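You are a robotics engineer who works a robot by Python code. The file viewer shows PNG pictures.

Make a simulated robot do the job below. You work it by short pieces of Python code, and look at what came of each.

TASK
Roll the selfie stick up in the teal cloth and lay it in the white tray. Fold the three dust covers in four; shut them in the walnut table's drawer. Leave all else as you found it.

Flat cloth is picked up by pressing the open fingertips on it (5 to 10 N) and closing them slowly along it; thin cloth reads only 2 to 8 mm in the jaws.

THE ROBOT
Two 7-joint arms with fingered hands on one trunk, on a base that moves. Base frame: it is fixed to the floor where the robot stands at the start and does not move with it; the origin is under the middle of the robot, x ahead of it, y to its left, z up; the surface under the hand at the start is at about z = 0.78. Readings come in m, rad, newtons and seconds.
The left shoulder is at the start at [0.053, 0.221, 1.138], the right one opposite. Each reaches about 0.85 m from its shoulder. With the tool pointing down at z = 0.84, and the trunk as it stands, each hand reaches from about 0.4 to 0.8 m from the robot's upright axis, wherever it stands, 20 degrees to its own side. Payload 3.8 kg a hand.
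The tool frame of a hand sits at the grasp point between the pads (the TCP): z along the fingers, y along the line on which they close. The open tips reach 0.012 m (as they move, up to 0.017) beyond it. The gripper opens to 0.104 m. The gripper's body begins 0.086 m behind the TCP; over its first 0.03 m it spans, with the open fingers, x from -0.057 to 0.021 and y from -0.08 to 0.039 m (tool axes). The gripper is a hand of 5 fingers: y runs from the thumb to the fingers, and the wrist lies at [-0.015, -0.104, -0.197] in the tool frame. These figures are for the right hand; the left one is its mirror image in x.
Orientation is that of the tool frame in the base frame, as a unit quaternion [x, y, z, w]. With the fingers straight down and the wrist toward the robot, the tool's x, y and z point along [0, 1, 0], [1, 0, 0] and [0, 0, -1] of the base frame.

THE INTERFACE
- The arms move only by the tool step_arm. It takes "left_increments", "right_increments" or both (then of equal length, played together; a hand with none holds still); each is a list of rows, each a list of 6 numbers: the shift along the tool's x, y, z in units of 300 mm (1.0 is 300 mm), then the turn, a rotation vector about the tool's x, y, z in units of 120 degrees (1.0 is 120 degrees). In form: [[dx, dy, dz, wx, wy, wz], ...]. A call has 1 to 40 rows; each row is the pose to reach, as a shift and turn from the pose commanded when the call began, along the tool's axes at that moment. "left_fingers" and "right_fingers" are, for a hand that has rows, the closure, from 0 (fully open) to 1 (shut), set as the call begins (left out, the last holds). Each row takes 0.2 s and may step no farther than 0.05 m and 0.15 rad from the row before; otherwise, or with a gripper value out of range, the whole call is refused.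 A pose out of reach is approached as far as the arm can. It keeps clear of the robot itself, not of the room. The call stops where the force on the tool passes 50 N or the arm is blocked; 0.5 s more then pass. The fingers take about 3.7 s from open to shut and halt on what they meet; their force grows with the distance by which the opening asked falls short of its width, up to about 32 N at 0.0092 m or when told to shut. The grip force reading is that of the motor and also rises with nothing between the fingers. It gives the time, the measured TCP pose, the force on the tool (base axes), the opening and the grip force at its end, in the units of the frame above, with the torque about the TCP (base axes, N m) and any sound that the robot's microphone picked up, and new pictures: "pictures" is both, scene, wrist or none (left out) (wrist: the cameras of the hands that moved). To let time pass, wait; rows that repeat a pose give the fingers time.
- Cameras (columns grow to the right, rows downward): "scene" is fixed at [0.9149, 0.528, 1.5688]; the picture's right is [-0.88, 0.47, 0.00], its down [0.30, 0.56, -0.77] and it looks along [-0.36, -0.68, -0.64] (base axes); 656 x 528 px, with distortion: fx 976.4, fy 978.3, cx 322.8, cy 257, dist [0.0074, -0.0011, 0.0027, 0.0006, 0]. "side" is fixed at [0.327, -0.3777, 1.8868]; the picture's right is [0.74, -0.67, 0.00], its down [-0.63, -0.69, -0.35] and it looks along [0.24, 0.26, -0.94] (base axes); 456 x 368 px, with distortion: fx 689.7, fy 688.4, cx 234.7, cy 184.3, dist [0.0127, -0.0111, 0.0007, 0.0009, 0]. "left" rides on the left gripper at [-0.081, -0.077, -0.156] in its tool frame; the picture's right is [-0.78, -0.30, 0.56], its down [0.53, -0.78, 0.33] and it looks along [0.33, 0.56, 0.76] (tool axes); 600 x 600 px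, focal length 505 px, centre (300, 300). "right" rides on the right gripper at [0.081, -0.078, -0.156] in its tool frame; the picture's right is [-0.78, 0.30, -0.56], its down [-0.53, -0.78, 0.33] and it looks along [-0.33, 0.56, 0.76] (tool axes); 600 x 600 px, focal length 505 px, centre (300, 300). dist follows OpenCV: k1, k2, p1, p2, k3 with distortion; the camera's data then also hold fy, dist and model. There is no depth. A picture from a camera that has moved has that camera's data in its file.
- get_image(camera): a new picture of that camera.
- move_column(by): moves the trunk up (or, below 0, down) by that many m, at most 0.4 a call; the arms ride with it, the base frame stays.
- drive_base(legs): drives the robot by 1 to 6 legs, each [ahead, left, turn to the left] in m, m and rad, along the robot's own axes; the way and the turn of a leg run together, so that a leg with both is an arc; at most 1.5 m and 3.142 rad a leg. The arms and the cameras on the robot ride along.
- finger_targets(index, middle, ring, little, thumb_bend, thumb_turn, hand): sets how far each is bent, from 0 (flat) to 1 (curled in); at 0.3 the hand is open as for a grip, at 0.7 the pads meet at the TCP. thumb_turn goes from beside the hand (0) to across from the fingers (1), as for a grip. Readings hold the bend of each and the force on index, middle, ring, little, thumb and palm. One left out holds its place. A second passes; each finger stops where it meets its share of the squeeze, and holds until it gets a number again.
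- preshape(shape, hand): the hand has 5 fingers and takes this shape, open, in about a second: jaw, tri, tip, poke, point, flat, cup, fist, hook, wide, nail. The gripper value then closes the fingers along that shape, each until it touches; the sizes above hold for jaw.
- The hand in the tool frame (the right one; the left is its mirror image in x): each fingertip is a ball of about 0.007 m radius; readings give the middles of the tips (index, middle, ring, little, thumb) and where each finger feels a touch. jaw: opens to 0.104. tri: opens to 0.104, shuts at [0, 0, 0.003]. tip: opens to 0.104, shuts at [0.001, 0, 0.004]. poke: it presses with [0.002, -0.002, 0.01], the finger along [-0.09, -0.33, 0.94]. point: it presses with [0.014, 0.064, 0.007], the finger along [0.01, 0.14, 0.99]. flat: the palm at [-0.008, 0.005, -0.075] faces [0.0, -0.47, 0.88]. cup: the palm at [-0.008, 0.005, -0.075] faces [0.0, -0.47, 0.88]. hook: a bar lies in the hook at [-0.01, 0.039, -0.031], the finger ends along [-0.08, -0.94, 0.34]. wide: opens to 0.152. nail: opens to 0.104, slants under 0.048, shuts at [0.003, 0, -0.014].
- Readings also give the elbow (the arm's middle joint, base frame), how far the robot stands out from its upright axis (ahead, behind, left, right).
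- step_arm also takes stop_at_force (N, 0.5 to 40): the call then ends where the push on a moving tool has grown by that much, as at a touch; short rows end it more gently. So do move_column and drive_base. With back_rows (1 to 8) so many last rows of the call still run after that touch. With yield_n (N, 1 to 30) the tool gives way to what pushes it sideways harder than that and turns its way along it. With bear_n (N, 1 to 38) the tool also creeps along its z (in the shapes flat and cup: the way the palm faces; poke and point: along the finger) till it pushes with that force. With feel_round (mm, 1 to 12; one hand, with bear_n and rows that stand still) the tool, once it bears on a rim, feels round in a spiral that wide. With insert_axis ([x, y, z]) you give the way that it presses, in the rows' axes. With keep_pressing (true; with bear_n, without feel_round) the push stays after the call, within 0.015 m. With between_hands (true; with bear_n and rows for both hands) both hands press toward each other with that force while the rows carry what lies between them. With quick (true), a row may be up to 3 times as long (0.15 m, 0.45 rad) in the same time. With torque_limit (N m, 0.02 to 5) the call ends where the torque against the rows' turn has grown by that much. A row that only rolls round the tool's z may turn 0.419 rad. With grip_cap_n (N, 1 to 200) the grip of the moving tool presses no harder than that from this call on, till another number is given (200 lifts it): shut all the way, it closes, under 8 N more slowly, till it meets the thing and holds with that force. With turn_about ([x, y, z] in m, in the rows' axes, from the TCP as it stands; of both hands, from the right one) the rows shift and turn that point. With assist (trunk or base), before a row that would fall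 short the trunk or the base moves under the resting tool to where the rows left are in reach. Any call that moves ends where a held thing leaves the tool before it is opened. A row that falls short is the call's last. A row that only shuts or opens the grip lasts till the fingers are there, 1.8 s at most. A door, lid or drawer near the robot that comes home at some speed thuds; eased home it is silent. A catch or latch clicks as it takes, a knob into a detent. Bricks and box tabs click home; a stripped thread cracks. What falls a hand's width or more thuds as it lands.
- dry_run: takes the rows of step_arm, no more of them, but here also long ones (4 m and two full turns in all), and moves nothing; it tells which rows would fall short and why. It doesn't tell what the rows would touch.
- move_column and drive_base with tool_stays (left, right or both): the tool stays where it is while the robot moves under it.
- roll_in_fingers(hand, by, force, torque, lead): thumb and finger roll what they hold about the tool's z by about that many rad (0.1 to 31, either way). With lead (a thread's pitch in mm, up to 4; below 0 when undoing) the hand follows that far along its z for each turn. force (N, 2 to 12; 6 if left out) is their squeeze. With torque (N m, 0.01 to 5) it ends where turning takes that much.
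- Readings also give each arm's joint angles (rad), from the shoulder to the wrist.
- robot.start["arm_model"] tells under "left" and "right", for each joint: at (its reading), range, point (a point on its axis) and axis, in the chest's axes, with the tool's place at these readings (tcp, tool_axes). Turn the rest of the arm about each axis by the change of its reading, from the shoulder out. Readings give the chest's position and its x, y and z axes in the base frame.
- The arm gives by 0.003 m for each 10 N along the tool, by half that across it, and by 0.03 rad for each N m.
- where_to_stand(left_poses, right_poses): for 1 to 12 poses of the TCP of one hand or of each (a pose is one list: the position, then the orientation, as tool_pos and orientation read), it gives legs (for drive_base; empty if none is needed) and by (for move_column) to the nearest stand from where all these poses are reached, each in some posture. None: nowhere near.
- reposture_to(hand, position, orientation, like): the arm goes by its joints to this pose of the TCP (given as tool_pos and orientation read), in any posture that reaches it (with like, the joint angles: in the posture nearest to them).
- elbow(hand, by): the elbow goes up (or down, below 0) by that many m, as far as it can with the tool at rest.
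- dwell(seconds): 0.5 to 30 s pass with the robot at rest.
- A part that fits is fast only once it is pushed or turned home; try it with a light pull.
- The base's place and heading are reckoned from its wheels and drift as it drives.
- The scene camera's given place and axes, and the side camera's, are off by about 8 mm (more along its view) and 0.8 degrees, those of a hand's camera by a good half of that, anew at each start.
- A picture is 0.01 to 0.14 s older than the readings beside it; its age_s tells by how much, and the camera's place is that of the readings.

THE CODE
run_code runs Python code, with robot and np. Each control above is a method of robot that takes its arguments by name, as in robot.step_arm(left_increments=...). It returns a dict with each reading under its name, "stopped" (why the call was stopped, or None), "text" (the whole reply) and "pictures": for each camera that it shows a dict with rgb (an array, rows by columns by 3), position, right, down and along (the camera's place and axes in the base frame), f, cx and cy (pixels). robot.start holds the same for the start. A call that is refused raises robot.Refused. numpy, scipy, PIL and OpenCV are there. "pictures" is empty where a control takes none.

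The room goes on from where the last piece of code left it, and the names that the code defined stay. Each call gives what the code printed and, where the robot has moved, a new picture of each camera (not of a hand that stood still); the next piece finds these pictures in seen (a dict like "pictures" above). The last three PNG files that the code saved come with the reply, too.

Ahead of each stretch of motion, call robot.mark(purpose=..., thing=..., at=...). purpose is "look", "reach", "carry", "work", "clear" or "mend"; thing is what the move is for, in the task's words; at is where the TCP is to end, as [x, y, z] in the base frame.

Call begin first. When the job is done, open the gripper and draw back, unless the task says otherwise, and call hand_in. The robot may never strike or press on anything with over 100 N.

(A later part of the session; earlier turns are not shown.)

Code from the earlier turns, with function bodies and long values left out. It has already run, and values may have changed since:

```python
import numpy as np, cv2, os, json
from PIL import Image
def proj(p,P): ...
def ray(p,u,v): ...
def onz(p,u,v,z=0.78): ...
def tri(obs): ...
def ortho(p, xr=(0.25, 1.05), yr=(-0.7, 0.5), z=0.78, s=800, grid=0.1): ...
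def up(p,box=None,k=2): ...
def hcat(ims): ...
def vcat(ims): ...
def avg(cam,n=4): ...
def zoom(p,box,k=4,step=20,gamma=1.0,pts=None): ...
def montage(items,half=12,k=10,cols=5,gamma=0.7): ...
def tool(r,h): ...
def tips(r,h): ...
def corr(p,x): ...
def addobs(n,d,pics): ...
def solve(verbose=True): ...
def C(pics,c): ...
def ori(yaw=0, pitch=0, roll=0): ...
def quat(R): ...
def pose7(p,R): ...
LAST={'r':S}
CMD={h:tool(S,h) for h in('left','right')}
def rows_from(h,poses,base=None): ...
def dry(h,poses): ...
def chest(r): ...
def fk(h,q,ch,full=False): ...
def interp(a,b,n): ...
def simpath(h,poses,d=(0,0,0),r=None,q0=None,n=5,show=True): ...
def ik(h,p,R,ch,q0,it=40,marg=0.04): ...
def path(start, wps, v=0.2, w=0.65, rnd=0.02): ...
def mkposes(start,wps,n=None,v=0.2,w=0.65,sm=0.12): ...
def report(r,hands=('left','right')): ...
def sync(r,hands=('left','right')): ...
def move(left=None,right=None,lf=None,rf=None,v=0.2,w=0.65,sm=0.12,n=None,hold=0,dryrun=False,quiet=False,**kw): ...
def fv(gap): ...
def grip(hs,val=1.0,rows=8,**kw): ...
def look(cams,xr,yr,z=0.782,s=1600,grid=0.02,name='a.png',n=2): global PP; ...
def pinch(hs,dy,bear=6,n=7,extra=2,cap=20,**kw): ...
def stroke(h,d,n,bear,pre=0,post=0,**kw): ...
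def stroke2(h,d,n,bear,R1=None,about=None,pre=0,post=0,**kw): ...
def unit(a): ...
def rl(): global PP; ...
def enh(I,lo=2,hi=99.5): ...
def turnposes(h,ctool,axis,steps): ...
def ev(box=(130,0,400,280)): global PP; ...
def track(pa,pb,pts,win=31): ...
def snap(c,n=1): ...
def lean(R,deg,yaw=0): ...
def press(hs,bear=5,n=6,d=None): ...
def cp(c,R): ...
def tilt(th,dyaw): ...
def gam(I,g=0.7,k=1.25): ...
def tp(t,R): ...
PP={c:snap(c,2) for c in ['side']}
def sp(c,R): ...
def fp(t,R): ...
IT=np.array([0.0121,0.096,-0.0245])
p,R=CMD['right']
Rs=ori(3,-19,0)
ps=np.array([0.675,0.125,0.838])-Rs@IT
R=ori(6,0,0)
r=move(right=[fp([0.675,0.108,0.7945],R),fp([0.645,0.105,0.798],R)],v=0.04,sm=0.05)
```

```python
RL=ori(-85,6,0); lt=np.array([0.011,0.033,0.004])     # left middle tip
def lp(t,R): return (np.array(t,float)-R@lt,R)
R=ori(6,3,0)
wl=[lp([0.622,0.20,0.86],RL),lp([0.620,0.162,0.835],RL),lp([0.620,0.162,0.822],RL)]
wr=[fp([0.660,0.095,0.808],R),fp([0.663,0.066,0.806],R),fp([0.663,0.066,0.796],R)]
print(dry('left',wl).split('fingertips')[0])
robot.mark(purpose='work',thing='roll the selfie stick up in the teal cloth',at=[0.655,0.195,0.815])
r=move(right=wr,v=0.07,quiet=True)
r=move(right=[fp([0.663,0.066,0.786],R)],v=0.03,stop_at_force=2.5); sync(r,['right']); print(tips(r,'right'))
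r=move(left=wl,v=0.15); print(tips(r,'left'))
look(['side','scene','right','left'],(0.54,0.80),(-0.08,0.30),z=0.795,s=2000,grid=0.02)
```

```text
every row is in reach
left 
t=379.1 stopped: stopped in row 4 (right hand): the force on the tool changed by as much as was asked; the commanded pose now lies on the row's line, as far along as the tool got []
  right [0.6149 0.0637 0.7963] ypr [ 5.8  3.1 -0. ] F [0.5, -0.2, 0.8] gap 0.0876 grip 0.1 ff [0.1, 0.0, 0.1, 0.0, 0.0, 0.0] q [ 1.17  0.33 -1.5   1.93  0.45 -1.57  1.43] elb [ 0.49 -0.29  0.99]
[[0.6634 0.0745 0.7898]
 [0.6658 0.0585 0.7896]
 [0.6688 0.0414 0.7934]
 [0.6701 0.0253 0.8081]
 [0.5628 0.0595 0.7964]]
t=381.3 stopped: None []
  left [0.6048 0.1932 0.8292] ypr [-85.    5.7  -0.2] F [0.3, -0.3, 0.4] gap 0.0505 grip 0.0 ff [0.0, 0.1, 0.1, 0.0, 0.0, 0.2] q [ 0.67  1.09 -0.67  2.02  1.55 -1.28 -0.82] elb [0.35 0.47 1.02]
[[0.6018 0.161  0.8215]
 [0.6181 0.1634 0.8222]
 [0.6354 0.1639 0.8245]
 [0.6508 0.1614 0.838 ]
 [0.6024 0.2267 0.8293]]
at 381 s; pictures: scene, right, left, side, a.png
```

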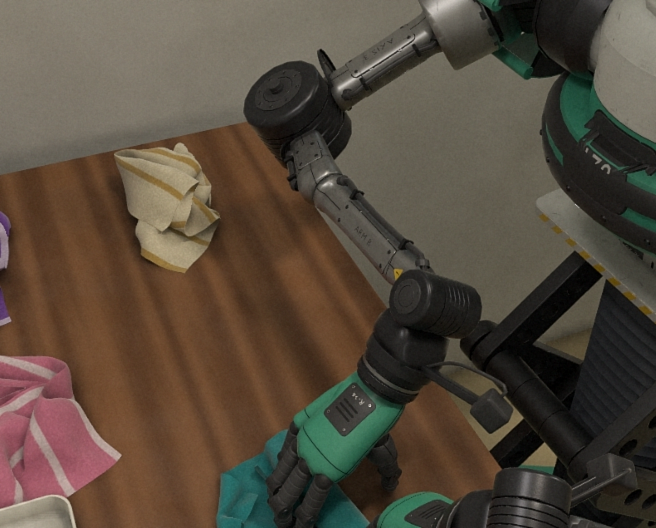

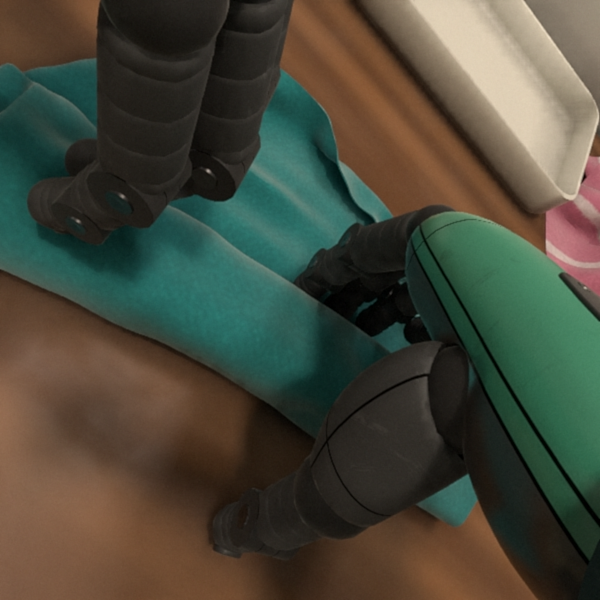

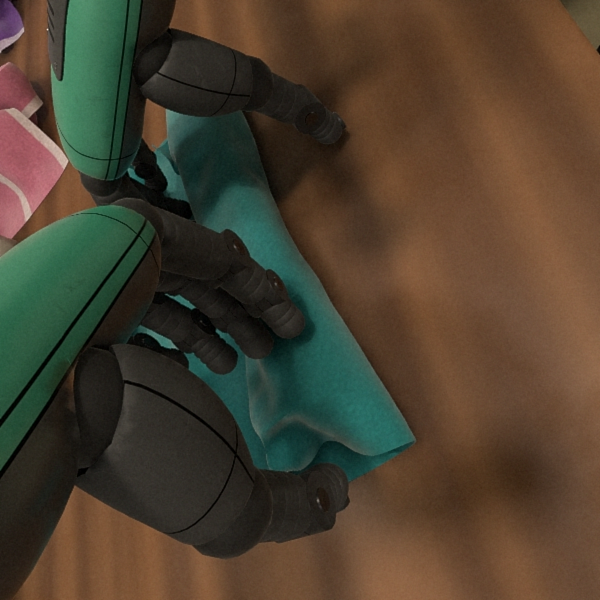

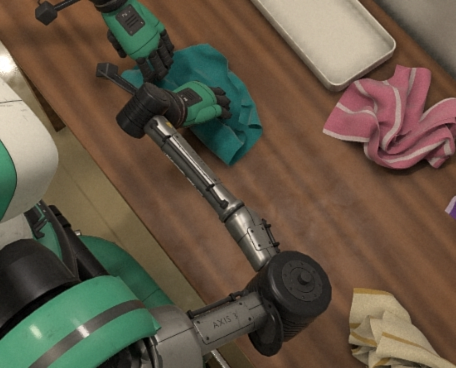

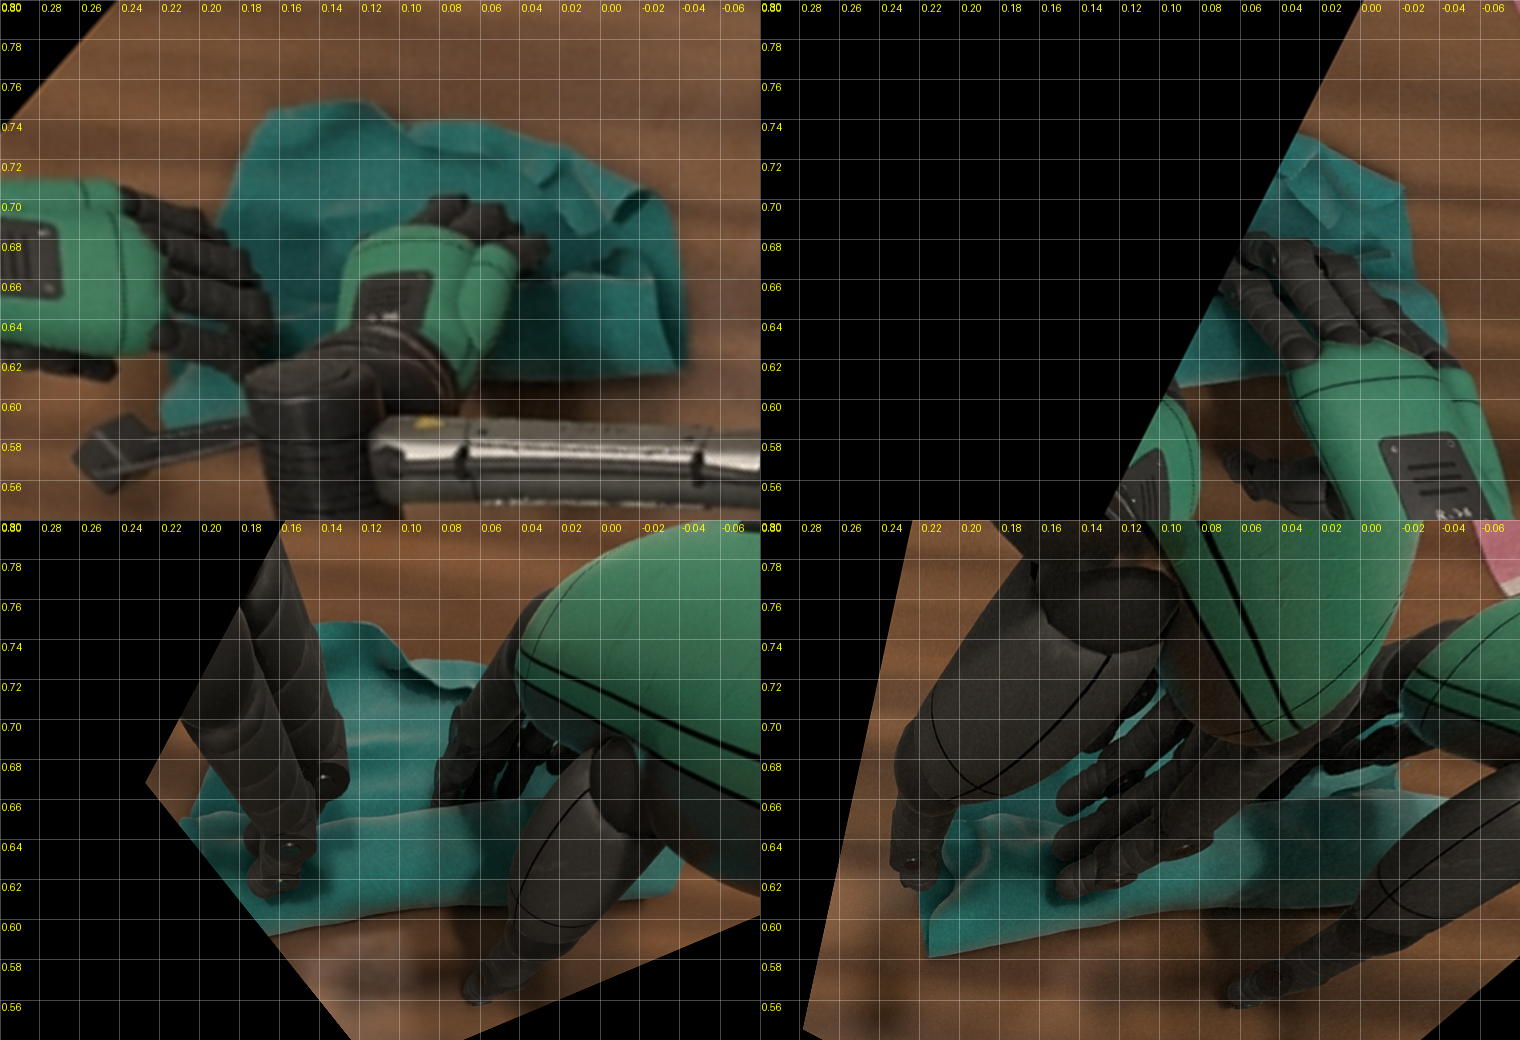

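```python
pr,Rr=CMD['right']; pl,Rl=CMD['left']
r=move(right=[(pr+[0,0,-0.002],Rr)],left=[(pl+[0,0,-0.004],Rl)],v=0.04,quiet=True)
r=move(left=[(pl+[0,0,-0.02],Rl)],v=0.03,stop_at_force=2.5); sync(r,['left']); t=tips(r,'left'); print(t,r['left_moment'],r.get('left_touch'))
pl,Rl=CMD['left']
if t[1][2]>0.806:
    r=move(left=[(pl+[0.003,0,-0.003],Rl),(pl+[0.042,0.003,-0.003],Rl)],v=0.035,sm=0.05); print(tips(r,'left'),r['left_moment']); report(r,['right'])
look(['side','scene','right','left'],(0.54,0.80),(-0.08,0.30),z=0.795,s=2000,grid=0.02)
```

```text
t=383.6 stopped: stopped in row 4 (left hand): the force on the tool changed by as much as was asked; the commanded pose now lies on the row's line, as far along as the tool got []
  left [0.6049 0.1931 0.8192] ypr [-85.1   5.7  -0.2] F [0.2, -0.3, 0.7] gap 0.0502 grip 0.0 ff [0.0, 0.1, 0.0, 0.0, 0.0, 0.0] q [ 0.65  1.08 -0.68  2.01  1.53 -1.26 -0.83] elb [0.35 0.47 1.01]
[[0.6018 0.1609 0.8115]
 [0.6181 0.1633 0.8122]
 [0.6354 0.1637 0.8145]
 [0.6509 0.1612 0.828 ]
 [0.6026 0.2266 0.8193]] [0.05, 0.04, -0.02] None
t=385.6 stopped: None []
  left [0.6469 0.1955 0.8188] ypr [-85.2   5.4  -0. ] F [-1.2, -0.2, 5.3] gap 0.0508 grip 0.1 ff [0.1, 0.1, 0.0, 0.0, 0.0, 0.0] q [ 0.75  0.96 -0.7   1.83  1.52 -1.33 -0.9 ] elb [0.37 0.45 1.  ]
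[[0.6438 0.1633 0.8113]
 [0.6603 0.1646 0.8116]
 [0.6774 0.166  0.8144]
 [0.6927 0.1635 0.828 ]
 [0.6447 0.229  0.8187]] [-0.1, 0.1, -0.07]
t=385.6 stopped: None []
  right [0.6145 0.0639 0.7958] ypr [ 5.8  2.8 -0.1] F [0.3, -0.1, -0.3] gap 0.0873 grip 0.1 ff [0.1, 0.1, 0.1, 0.0, 0.1, 0.1] q [ 1.17  0.33 -1.5   1.93  0.45 -1.57  1.44] elb [ 0.49 -0.29  0.99]
at 386 s; pictures: scene, left, side, a.png
```

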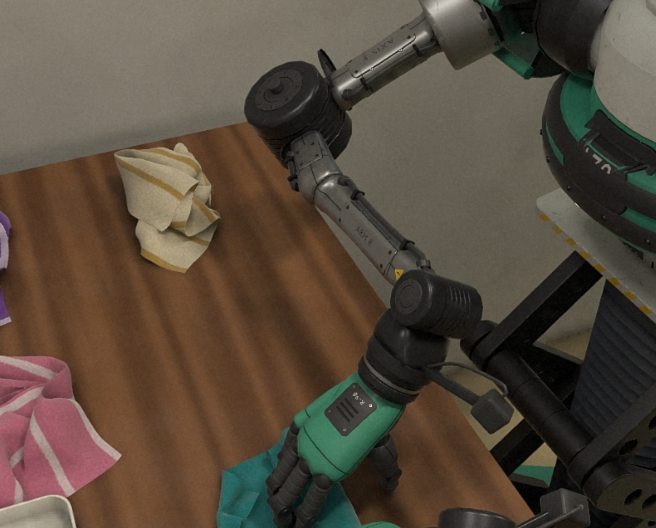

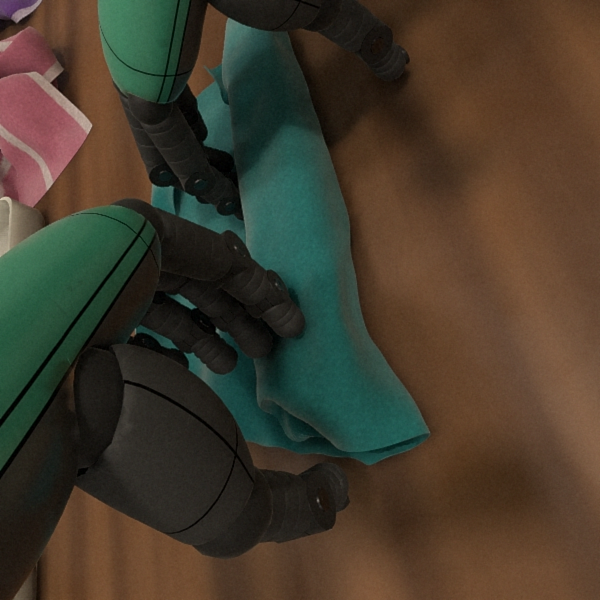

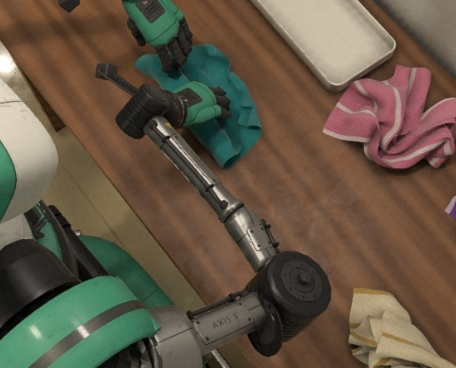

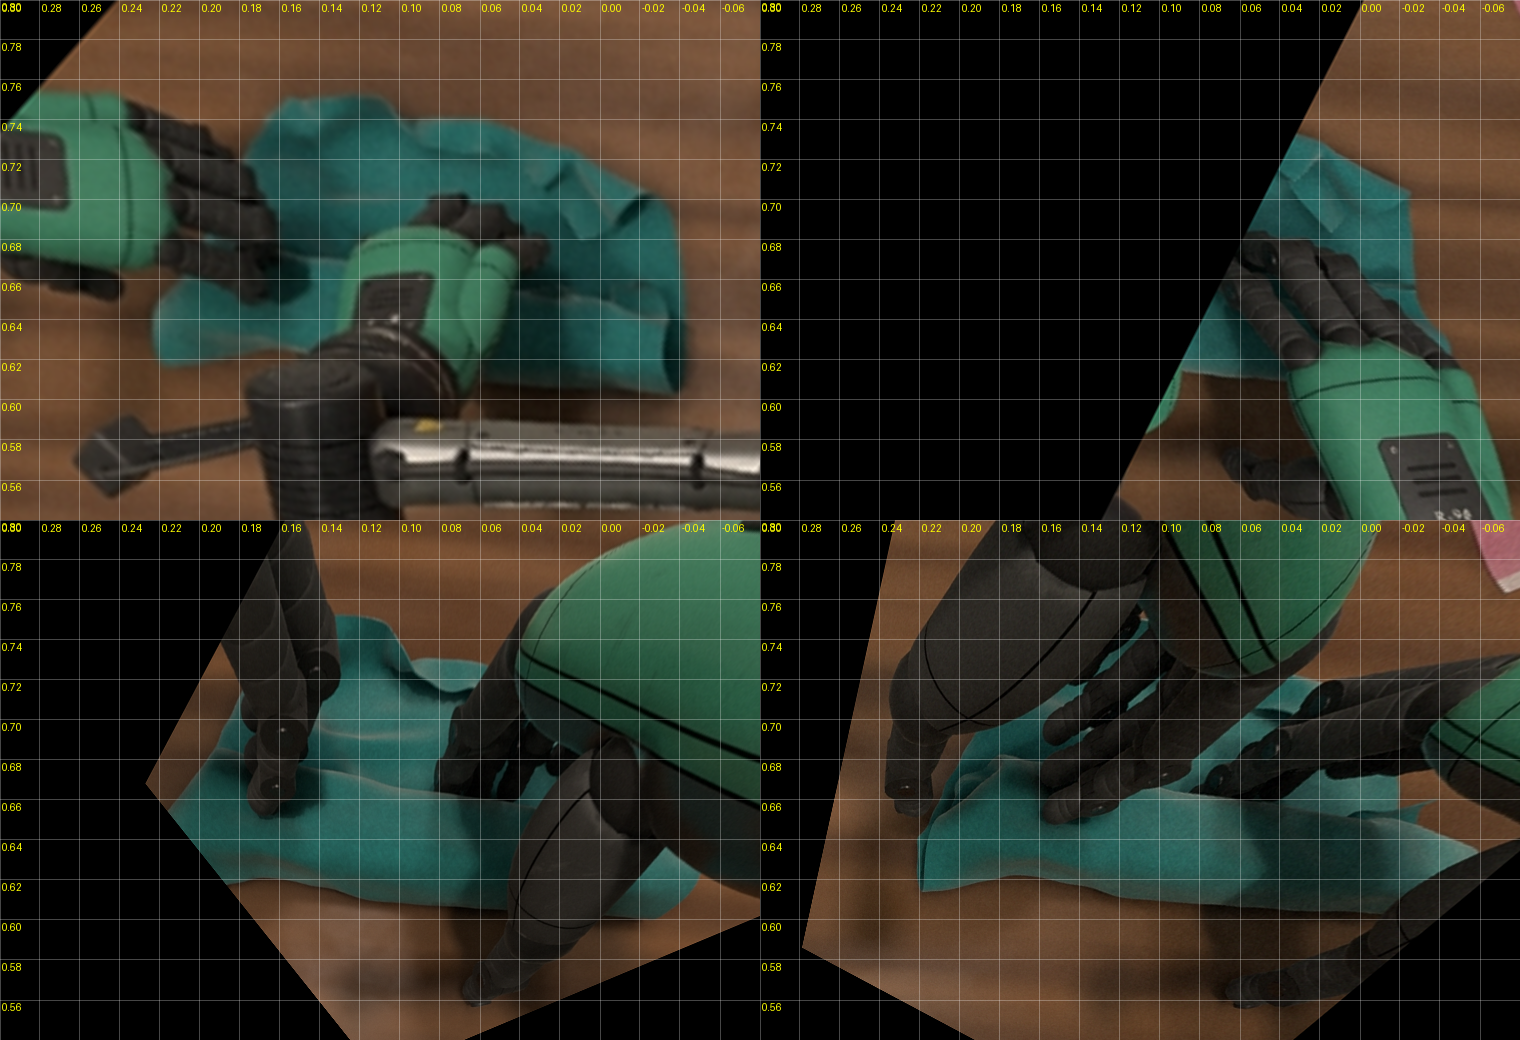

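```python
p,R=CMD['right']
r=move(right=[(p+[0.006,0,0.012],R),(np.array([0.60,0.04,0.835]),ori(2,-3,0))],v=0.1,quiet=True)
r=robot.preshape(shape='flat',hand='right'); LAST['r']=r; print(r['stopped'])
Rs=ori(0,-19,0); ps=np.array([0.630,0.05,0.835])-Rs@IT
r=move(right=[(ps+[0,0,0.012],Rs),(ps,Rs)],v=0.12,quiet=True)
look(['side','scene','right','left'],(0.54,0.80),(-0.08,0.30),z=0.795,s=2000,grid=0.02,name='b.png')
r=move(right=[(ps+[0,0,-0.03],Rs)],v=0.04,stop_at_force=3); sync(r,['right'])
print(tips(r,'right'),r['right_moment'])
if tips(r,'right')[0][2]>0.807:
    r=stroke2('right',np.r_[0.055*unit(0)[:2],0],8,4,pre=2,post=0); report(r,['left'])
look(['side','scene','right','left'],(0.54,0.80),(-0.08,0.30),z=0.795,s=2000,grid=0.02)
```

```text
None
t=391.4 stopped: stopped in row 6 (right hand): the force on the tool changed by as much as was asked; the commanded pose now lies on the row's line, as far along as the tool got []
  right [0.5473 0.0381 0.7598] ypr [  0.  -19.5  -0.2] F [0.5, 0.0, 2.6] gap 0.096 grip 0.1 ff [0.1, 0.0, 0.0, 0.0, 0.0, 0.0] q [ 1.06  0.33 -1.87  2.1  -0.18 -1.8   1.82] elb [ 0.47 -0.29  0.96]
[[ 0.6299  0.0489  0.8151]
 [ 0.6424  0.0271  0.8151]
 [ 0.6309  0.0047  0.8151]
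 [ 0.6049 -0.0169  0.8154]
 [ 0.5842  0.0785  0.8225]] [-0.02, -0.14, -0.03]
t=393.9 stopped: None []
  right [0.6013 0.0379 0.7542] ypr [  0.  -19.3  -0.3] F [0.4, 0.1, 0.4] gap 0.0 grip 0.0 ff [0.0, 0.0, 0.0, 0.0, 0.0, 0.1] q [ 1.09  0.36 -1.8   2.   -0.12 -1.65  1.77] elb [ 0.47 -0.3   0.97]
None [0.0, 0.05, 0.01] 
 [[ 0.6847  0.0501  0.8107]
 [ 0.6947  0.0278  0.8072]
 [ 0.6856  0.0047  0.8078]
 [ 0.6595 -0.0172  0.8113]
 [ 0.6385  0.0783  0.8167]]
t=393.9 stopped: None []
  left [0.6469 0.1956 0.819 ] ypr [-85.1   5.4   0.1] F [0.2, -0.3, 1.1] gap 0.0505 grip 0.0 ff [0.0, 0.0, 0.0, 0.0, 0.1, 0.0] q [ 0.75  0.97 -0.7   1.84  1.52 -1.33 -0.9 ] elb [0.37 0.45 1.  ]
at 394 s; pictures: scene, right, side, b.png, a.png
```

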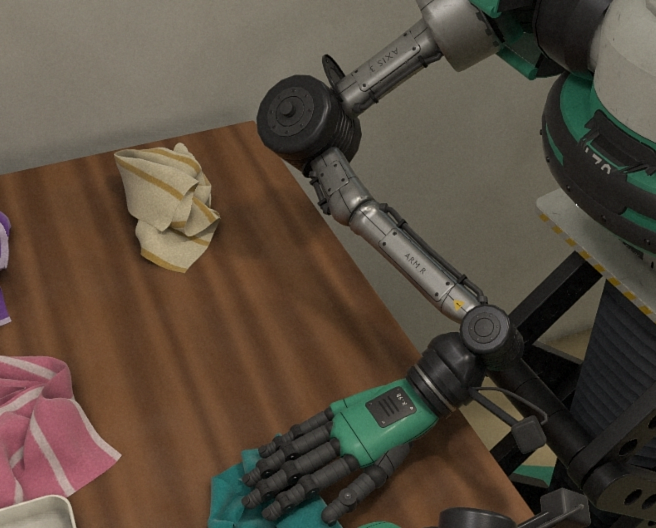

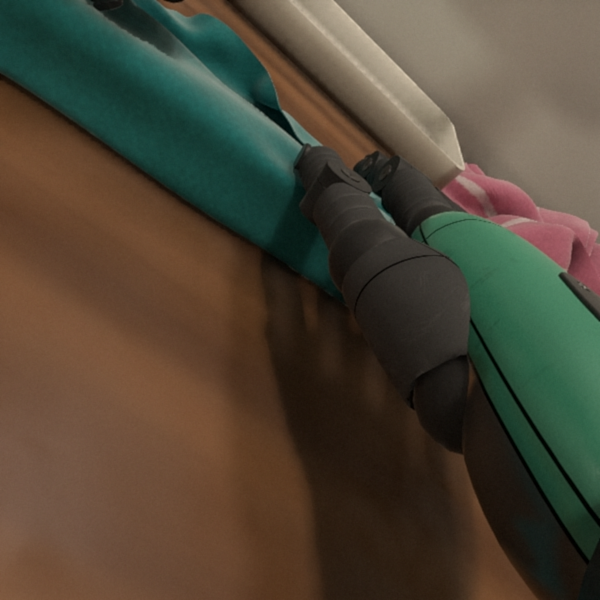

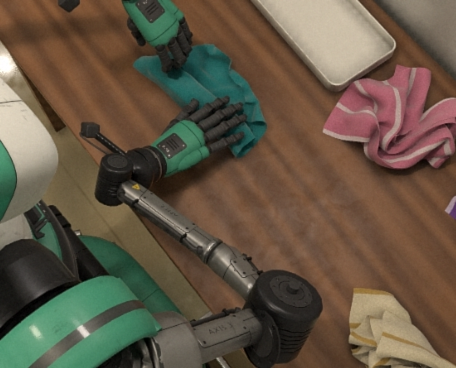

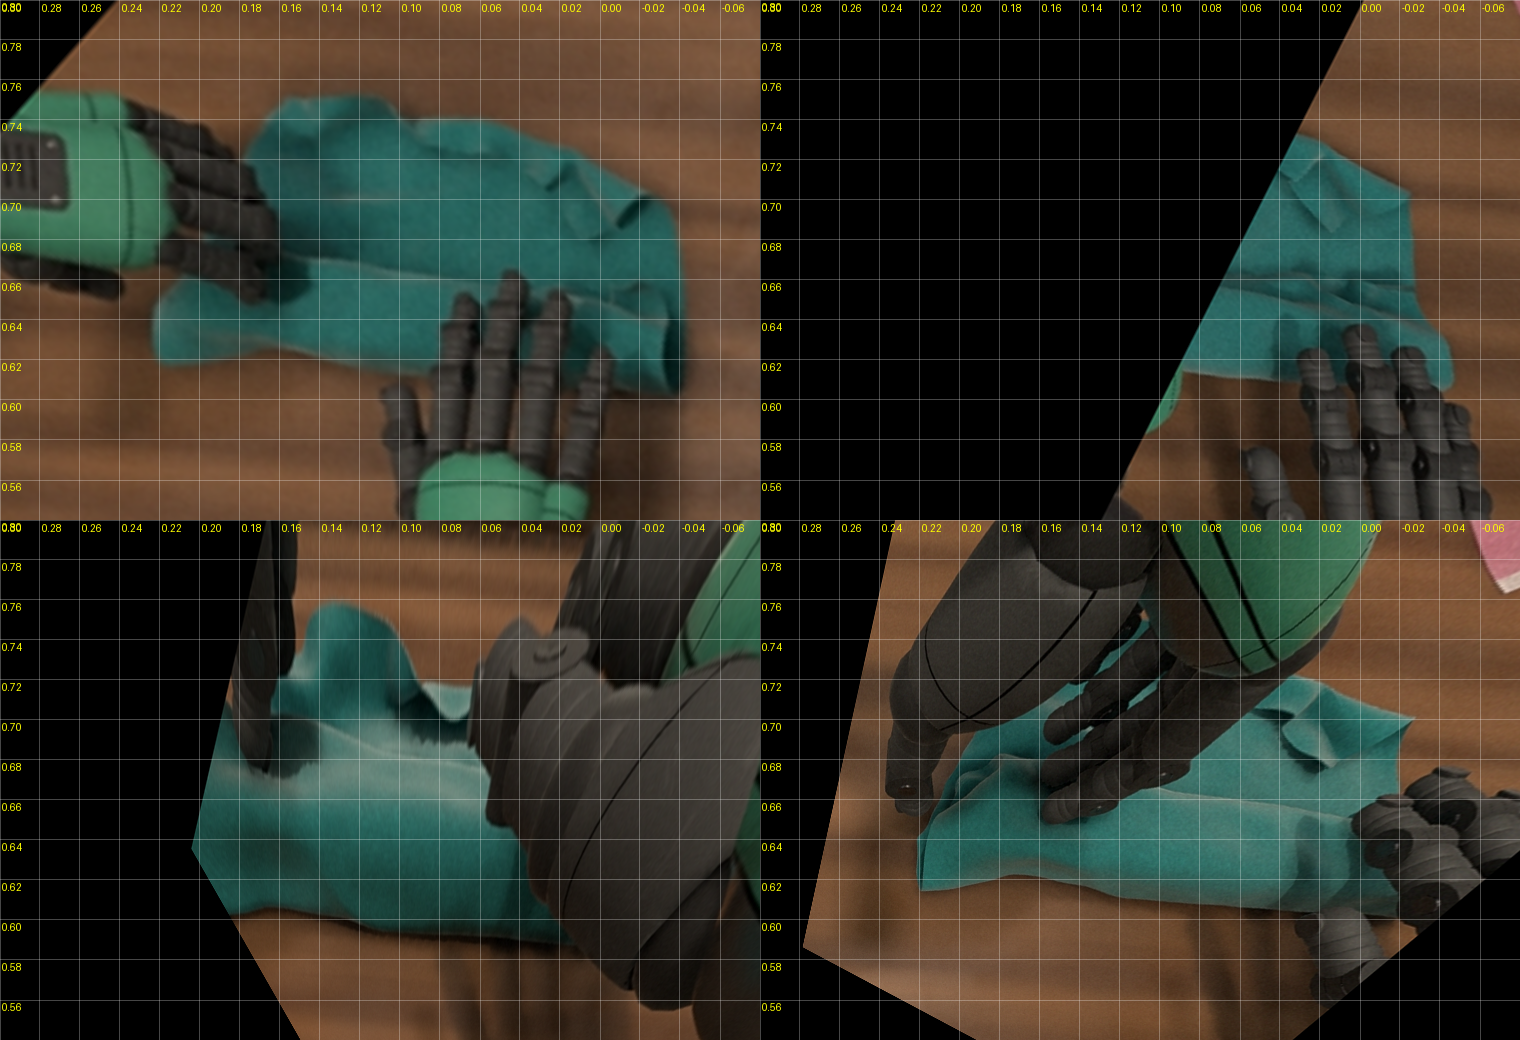

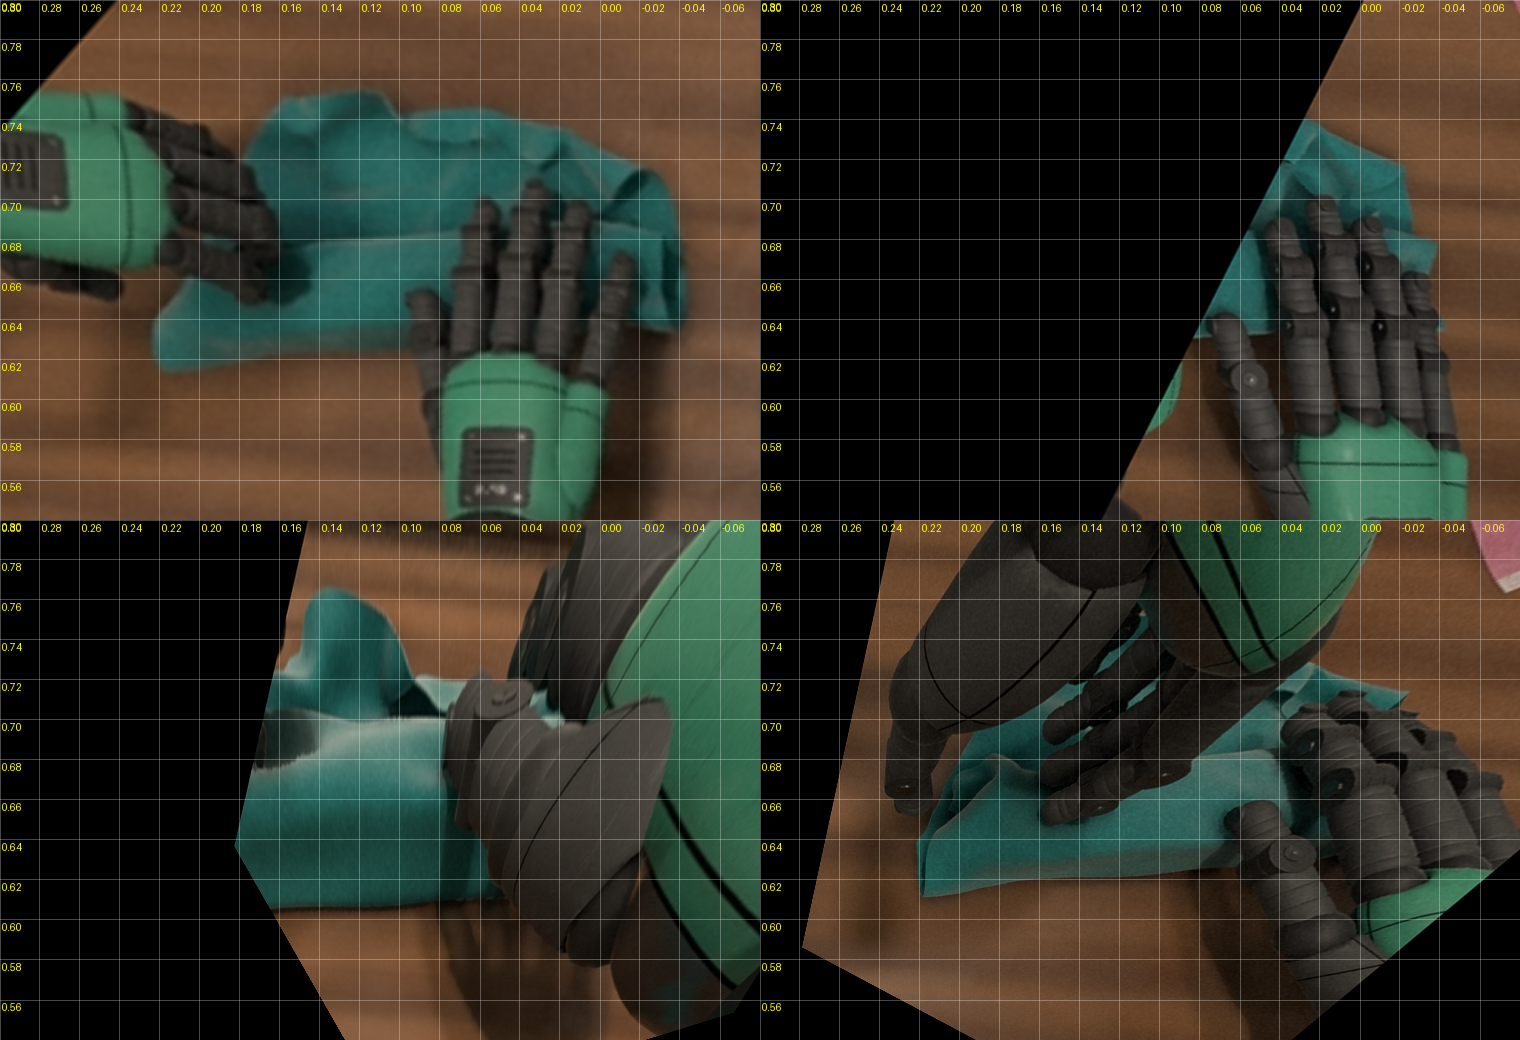

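```python
p,R=CMD['right']; pl,Rl=CMD['left']
Rs=ori(3,-18,0); ps=np.array([0.657,0.125,0.835])-Rs@IT
r=move(left=[(pl+[0,0.005,0.025],Rl),(np.array([0.72,0.33,0.86]),ori(-75,0,0))],right=[(p+[0,0,0.028],R,0.04),(ps+[0,-0.02,0.006],Rs,0.06),(ps,Rs)],v=0.15)
look(['side','scene','right','left'],(0.56,0.82),(-0.08,0.30),z=0.795,s=2000,grid=0.02,name='b.png')
r=move(right=[(ps+[0,0,-0.03],Rs)],v=0.04,stop_at_force=3); sync(r,['right'])
print(tips(r,'right'),r['right_moment'])
if tips(r,'right')[0][2]>0.807:
    r=stroke2('right',np.r_[0.08*unit(2)[:2],0],11,5,pre=2,post=0)
look(['side','scene','right','left'],(0.56,0.82),(-0.08,0.30),z=0.795,s=2000,grid=0.02)
```

```text
t=396.6 stopped: None []
  left [0.7202 0.33   0.862 ] ypr [-75.2  -0.3   0.4] F [0.2, -0.3, 0.0] gap 0.0508 grip 0.1 ff [0.0, 0.1, 0.0, 0.0, 0.1, 0.0] q [ 0.85  1.   -0.55  1.41  1.7  -1.44 -1.16] elb [0.38 0.46 1.02]
  right [0.5746 0.1088 0.7821] ypr [  2.7 -18.2   0.3] F [0.4, 0.0, 0.0] gap 0.096 grip 0.0 ff [0.0, 0.0, 0.0, 0.1, 0.0, 0.1] q [ 1.09  0.15 -1.76  1.93 -0.06 -1.74  1.71] elb [ 0.48 -0.24  0.96]
t=398.5 stopped: stopped in row 6 (right hand): the force on the tool changed by as much as was asked; the commanded pose now lies on the row's line, as far along as the tool got []
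  right [0.5741 0.1096 0.7602] ypr [  2.8 -18.6   0.4] F [0.1, 0.0, 2.6] gap 0.0 grip 0.0 ff [0.0, 0.0, 0.0, 0.0, 0.1, 0.1] q [ 1.05  0.14 -1.78  1.88 -0.11 -1.7   1.74] elb [ 0.47 -0.24  0.95]
[[0.6571 0.1238 0.8147]
 [0.6701 0.1044 0.8136]
 [0.6603 0.0809 0.8153]
 [0.6371 0.0567 0.819 ]
 [0.61   0.1513 0.8227]] [-0.01, -0.2, 0.02]
t=401.8 stopped: None []
  right [0.6523 0.1127 0.7519] ypr [  2.7 -18.6   0.9] F [-1.0, -0.6, 6.7] gap 0.096 grip 0.1 ff [0.0, 0.0, 0.0, 0.0, 0.4, 0.0] q [ 1.08  0.15 -1.69  1.69 -0.06 -1.49  1.67] elb [ 0.48 -0.24  0.96]
[None, None, None, None, [0.0399, 0.0539, -0.0412]] [0.3, -0.24, 0.03] 
 [[0.7354 0.1275 0.8054]
 [0.747  0.1069 0.8034]
 [0.737  0.0843 0.8011]
 [0.7152 0.0601 0.8092]
 [0.6892 0.153  0.8161]]
at 402 s; pictures: scene, right, left, side, b.png, a.png
```

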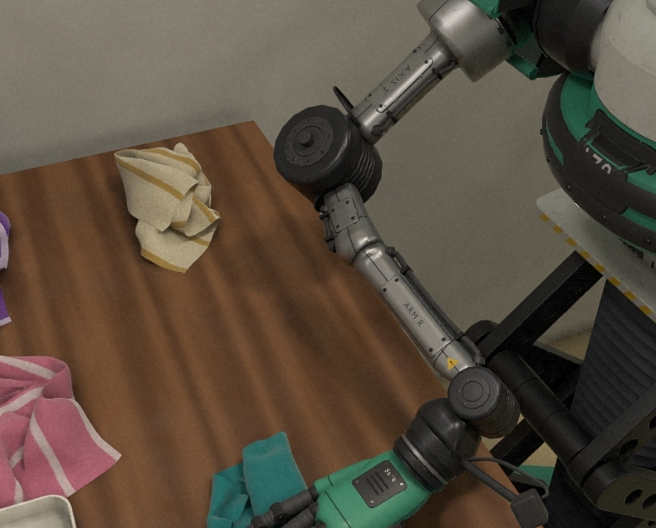

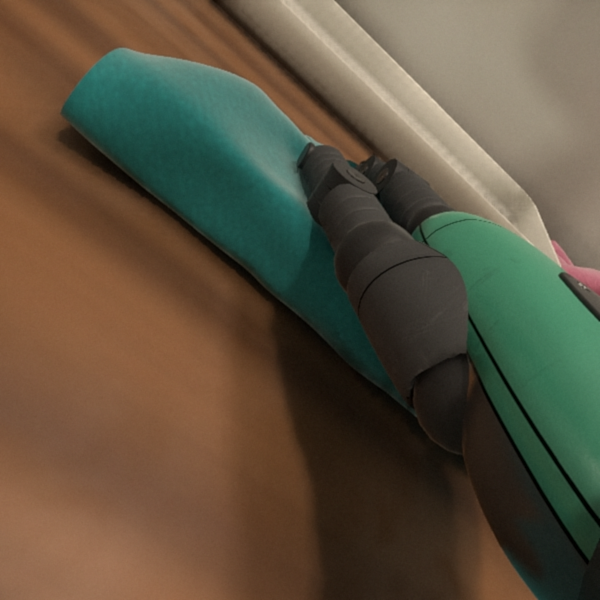

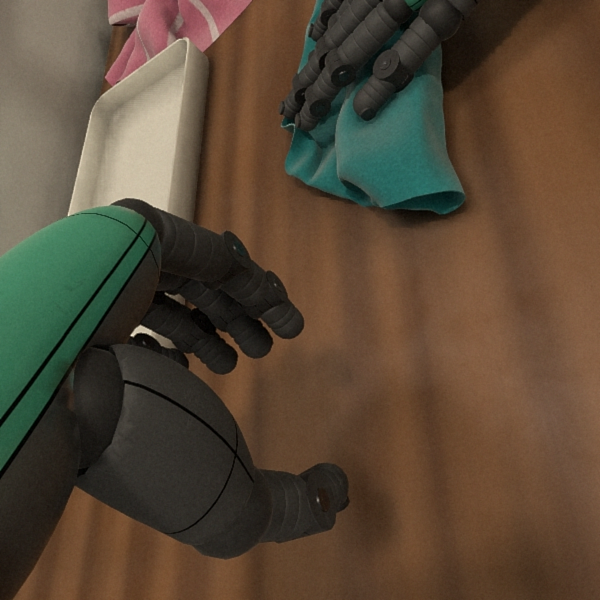

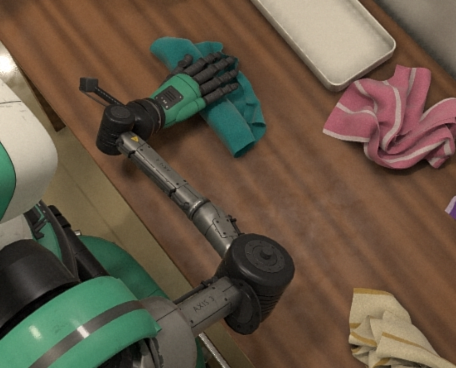

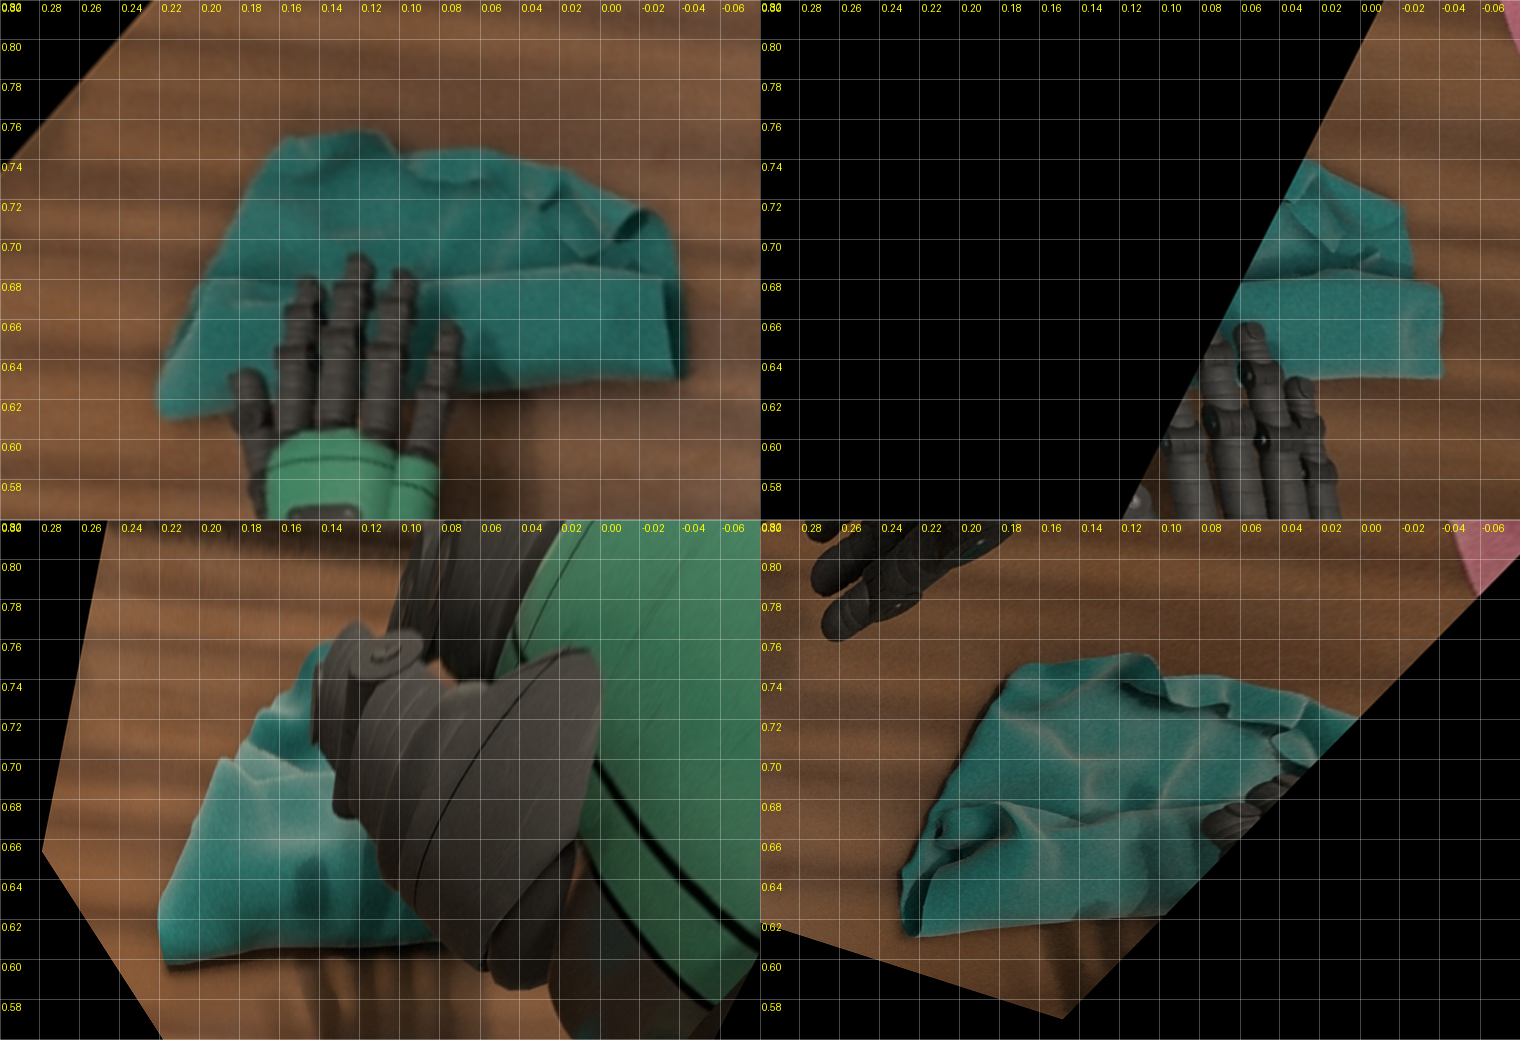

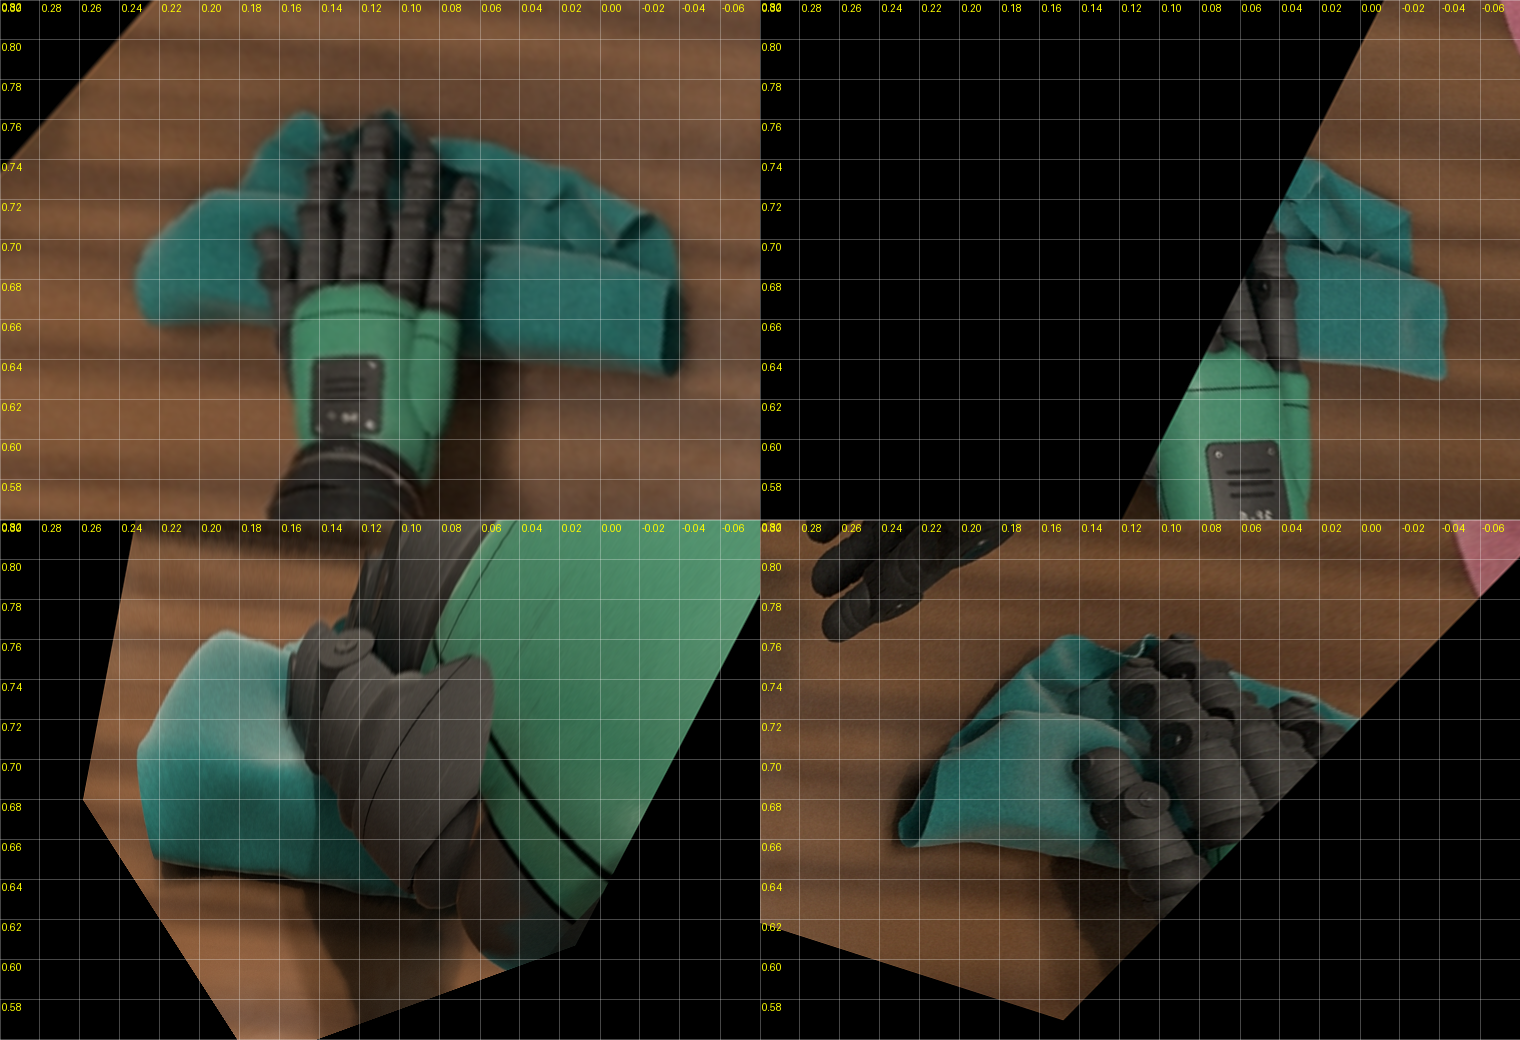

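```python
def rstroke(x,y,d,yaw=0,bear=4.5,pit=-18,dirn=None,look_first=False):
    p,R=CMD['right']
    Rs=ori(yaw,pit,0); ps=np.array([x,y,0.835])-Rs@IT
    r=move(right=[(p+[0,0,0.028],R),(ps+[0.004,0,0.004],Rs),(ps+[0,0,-0.008],Rs)],v=0.15,quiet=True)
    r=move(right=[(ps+[0,0,-0.03],Rs)],v=0.04,stop_at_force=3); sync(r,['right'])
    print(tips(r,'right'),r['right_moment'])
    if tips(r,'right')[0][2]>0.807:
        r=stroke2('right',np.r_[d*unit(yaw if dirn is None else dirn)[:2],0],int(d/0.0075),bear,pre=2,post=0)
    return r
r=rstroke(0.672,0.062,0.085,yaw=-2)
look(['side','scene','right','left'],(0.58,0.84),(-0.08,0.30),z=0.795,s=2000,grid=0.02)
```

```text
t=405.2 stopped: stopped in row 3 (right hand): the force on the tool changed by as much as was asked; the commanded pose now lies on the row's line, as far along as the tool got []
  right [0.5891 0.0516 0.7628] ypr [ -1.4 -17.7  -0.8] F [0.9, 0.3, 1.3] gap 0.096 grip 0.2 ff [0.0, 0.0, 0.1, 0.0, 0.0, 0.0] q [ 1.04  0.3  -1.74  1.99 -0.11 -1.73  1.72] elb [ 0.47 -0.28  0.95]
[[ 0.6727  0.0611  0.8149]
 [ 0.6839  0.0395  0.8131]
 [ 0.6737  0.0176  0.8141]
 [ 0.6484 -0.0044  0.8207]
 [ 0.6295  0.0922  0.8247]] [-0.06, 0.0, -0.02]
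t=408.5 stopped: None []
  right [0.6706 0.0498 0.7531] ypr [ -2.  -18.1   0.2] F [-0.9, 0.1, 7.5] gap 0.096 grip 0.1 ff [0.1, 0.1, 0.0, 0.1, 0.5, 0.0] q [ 1.08  0.31 -1.64  1.79 -0.06 -1.51  1.66] elb [ 0.48 -0.28  0.96]
[None, None, None, None, [0.0402, 0.0536, -0.0408]] [0.3, -0.3, 0.07] 
 [[ 0.7538  0.058   0.8059]
 [ 0.7649  0.0365  0.8039]
 [ 0.7557  0.0138  0.807 ]
 [ 0.7292 -0.0074  0.8105]
 [ 0.7112  0.0897  0.8164]]
at 409 s; pictures: scene, right, side, a.png
```

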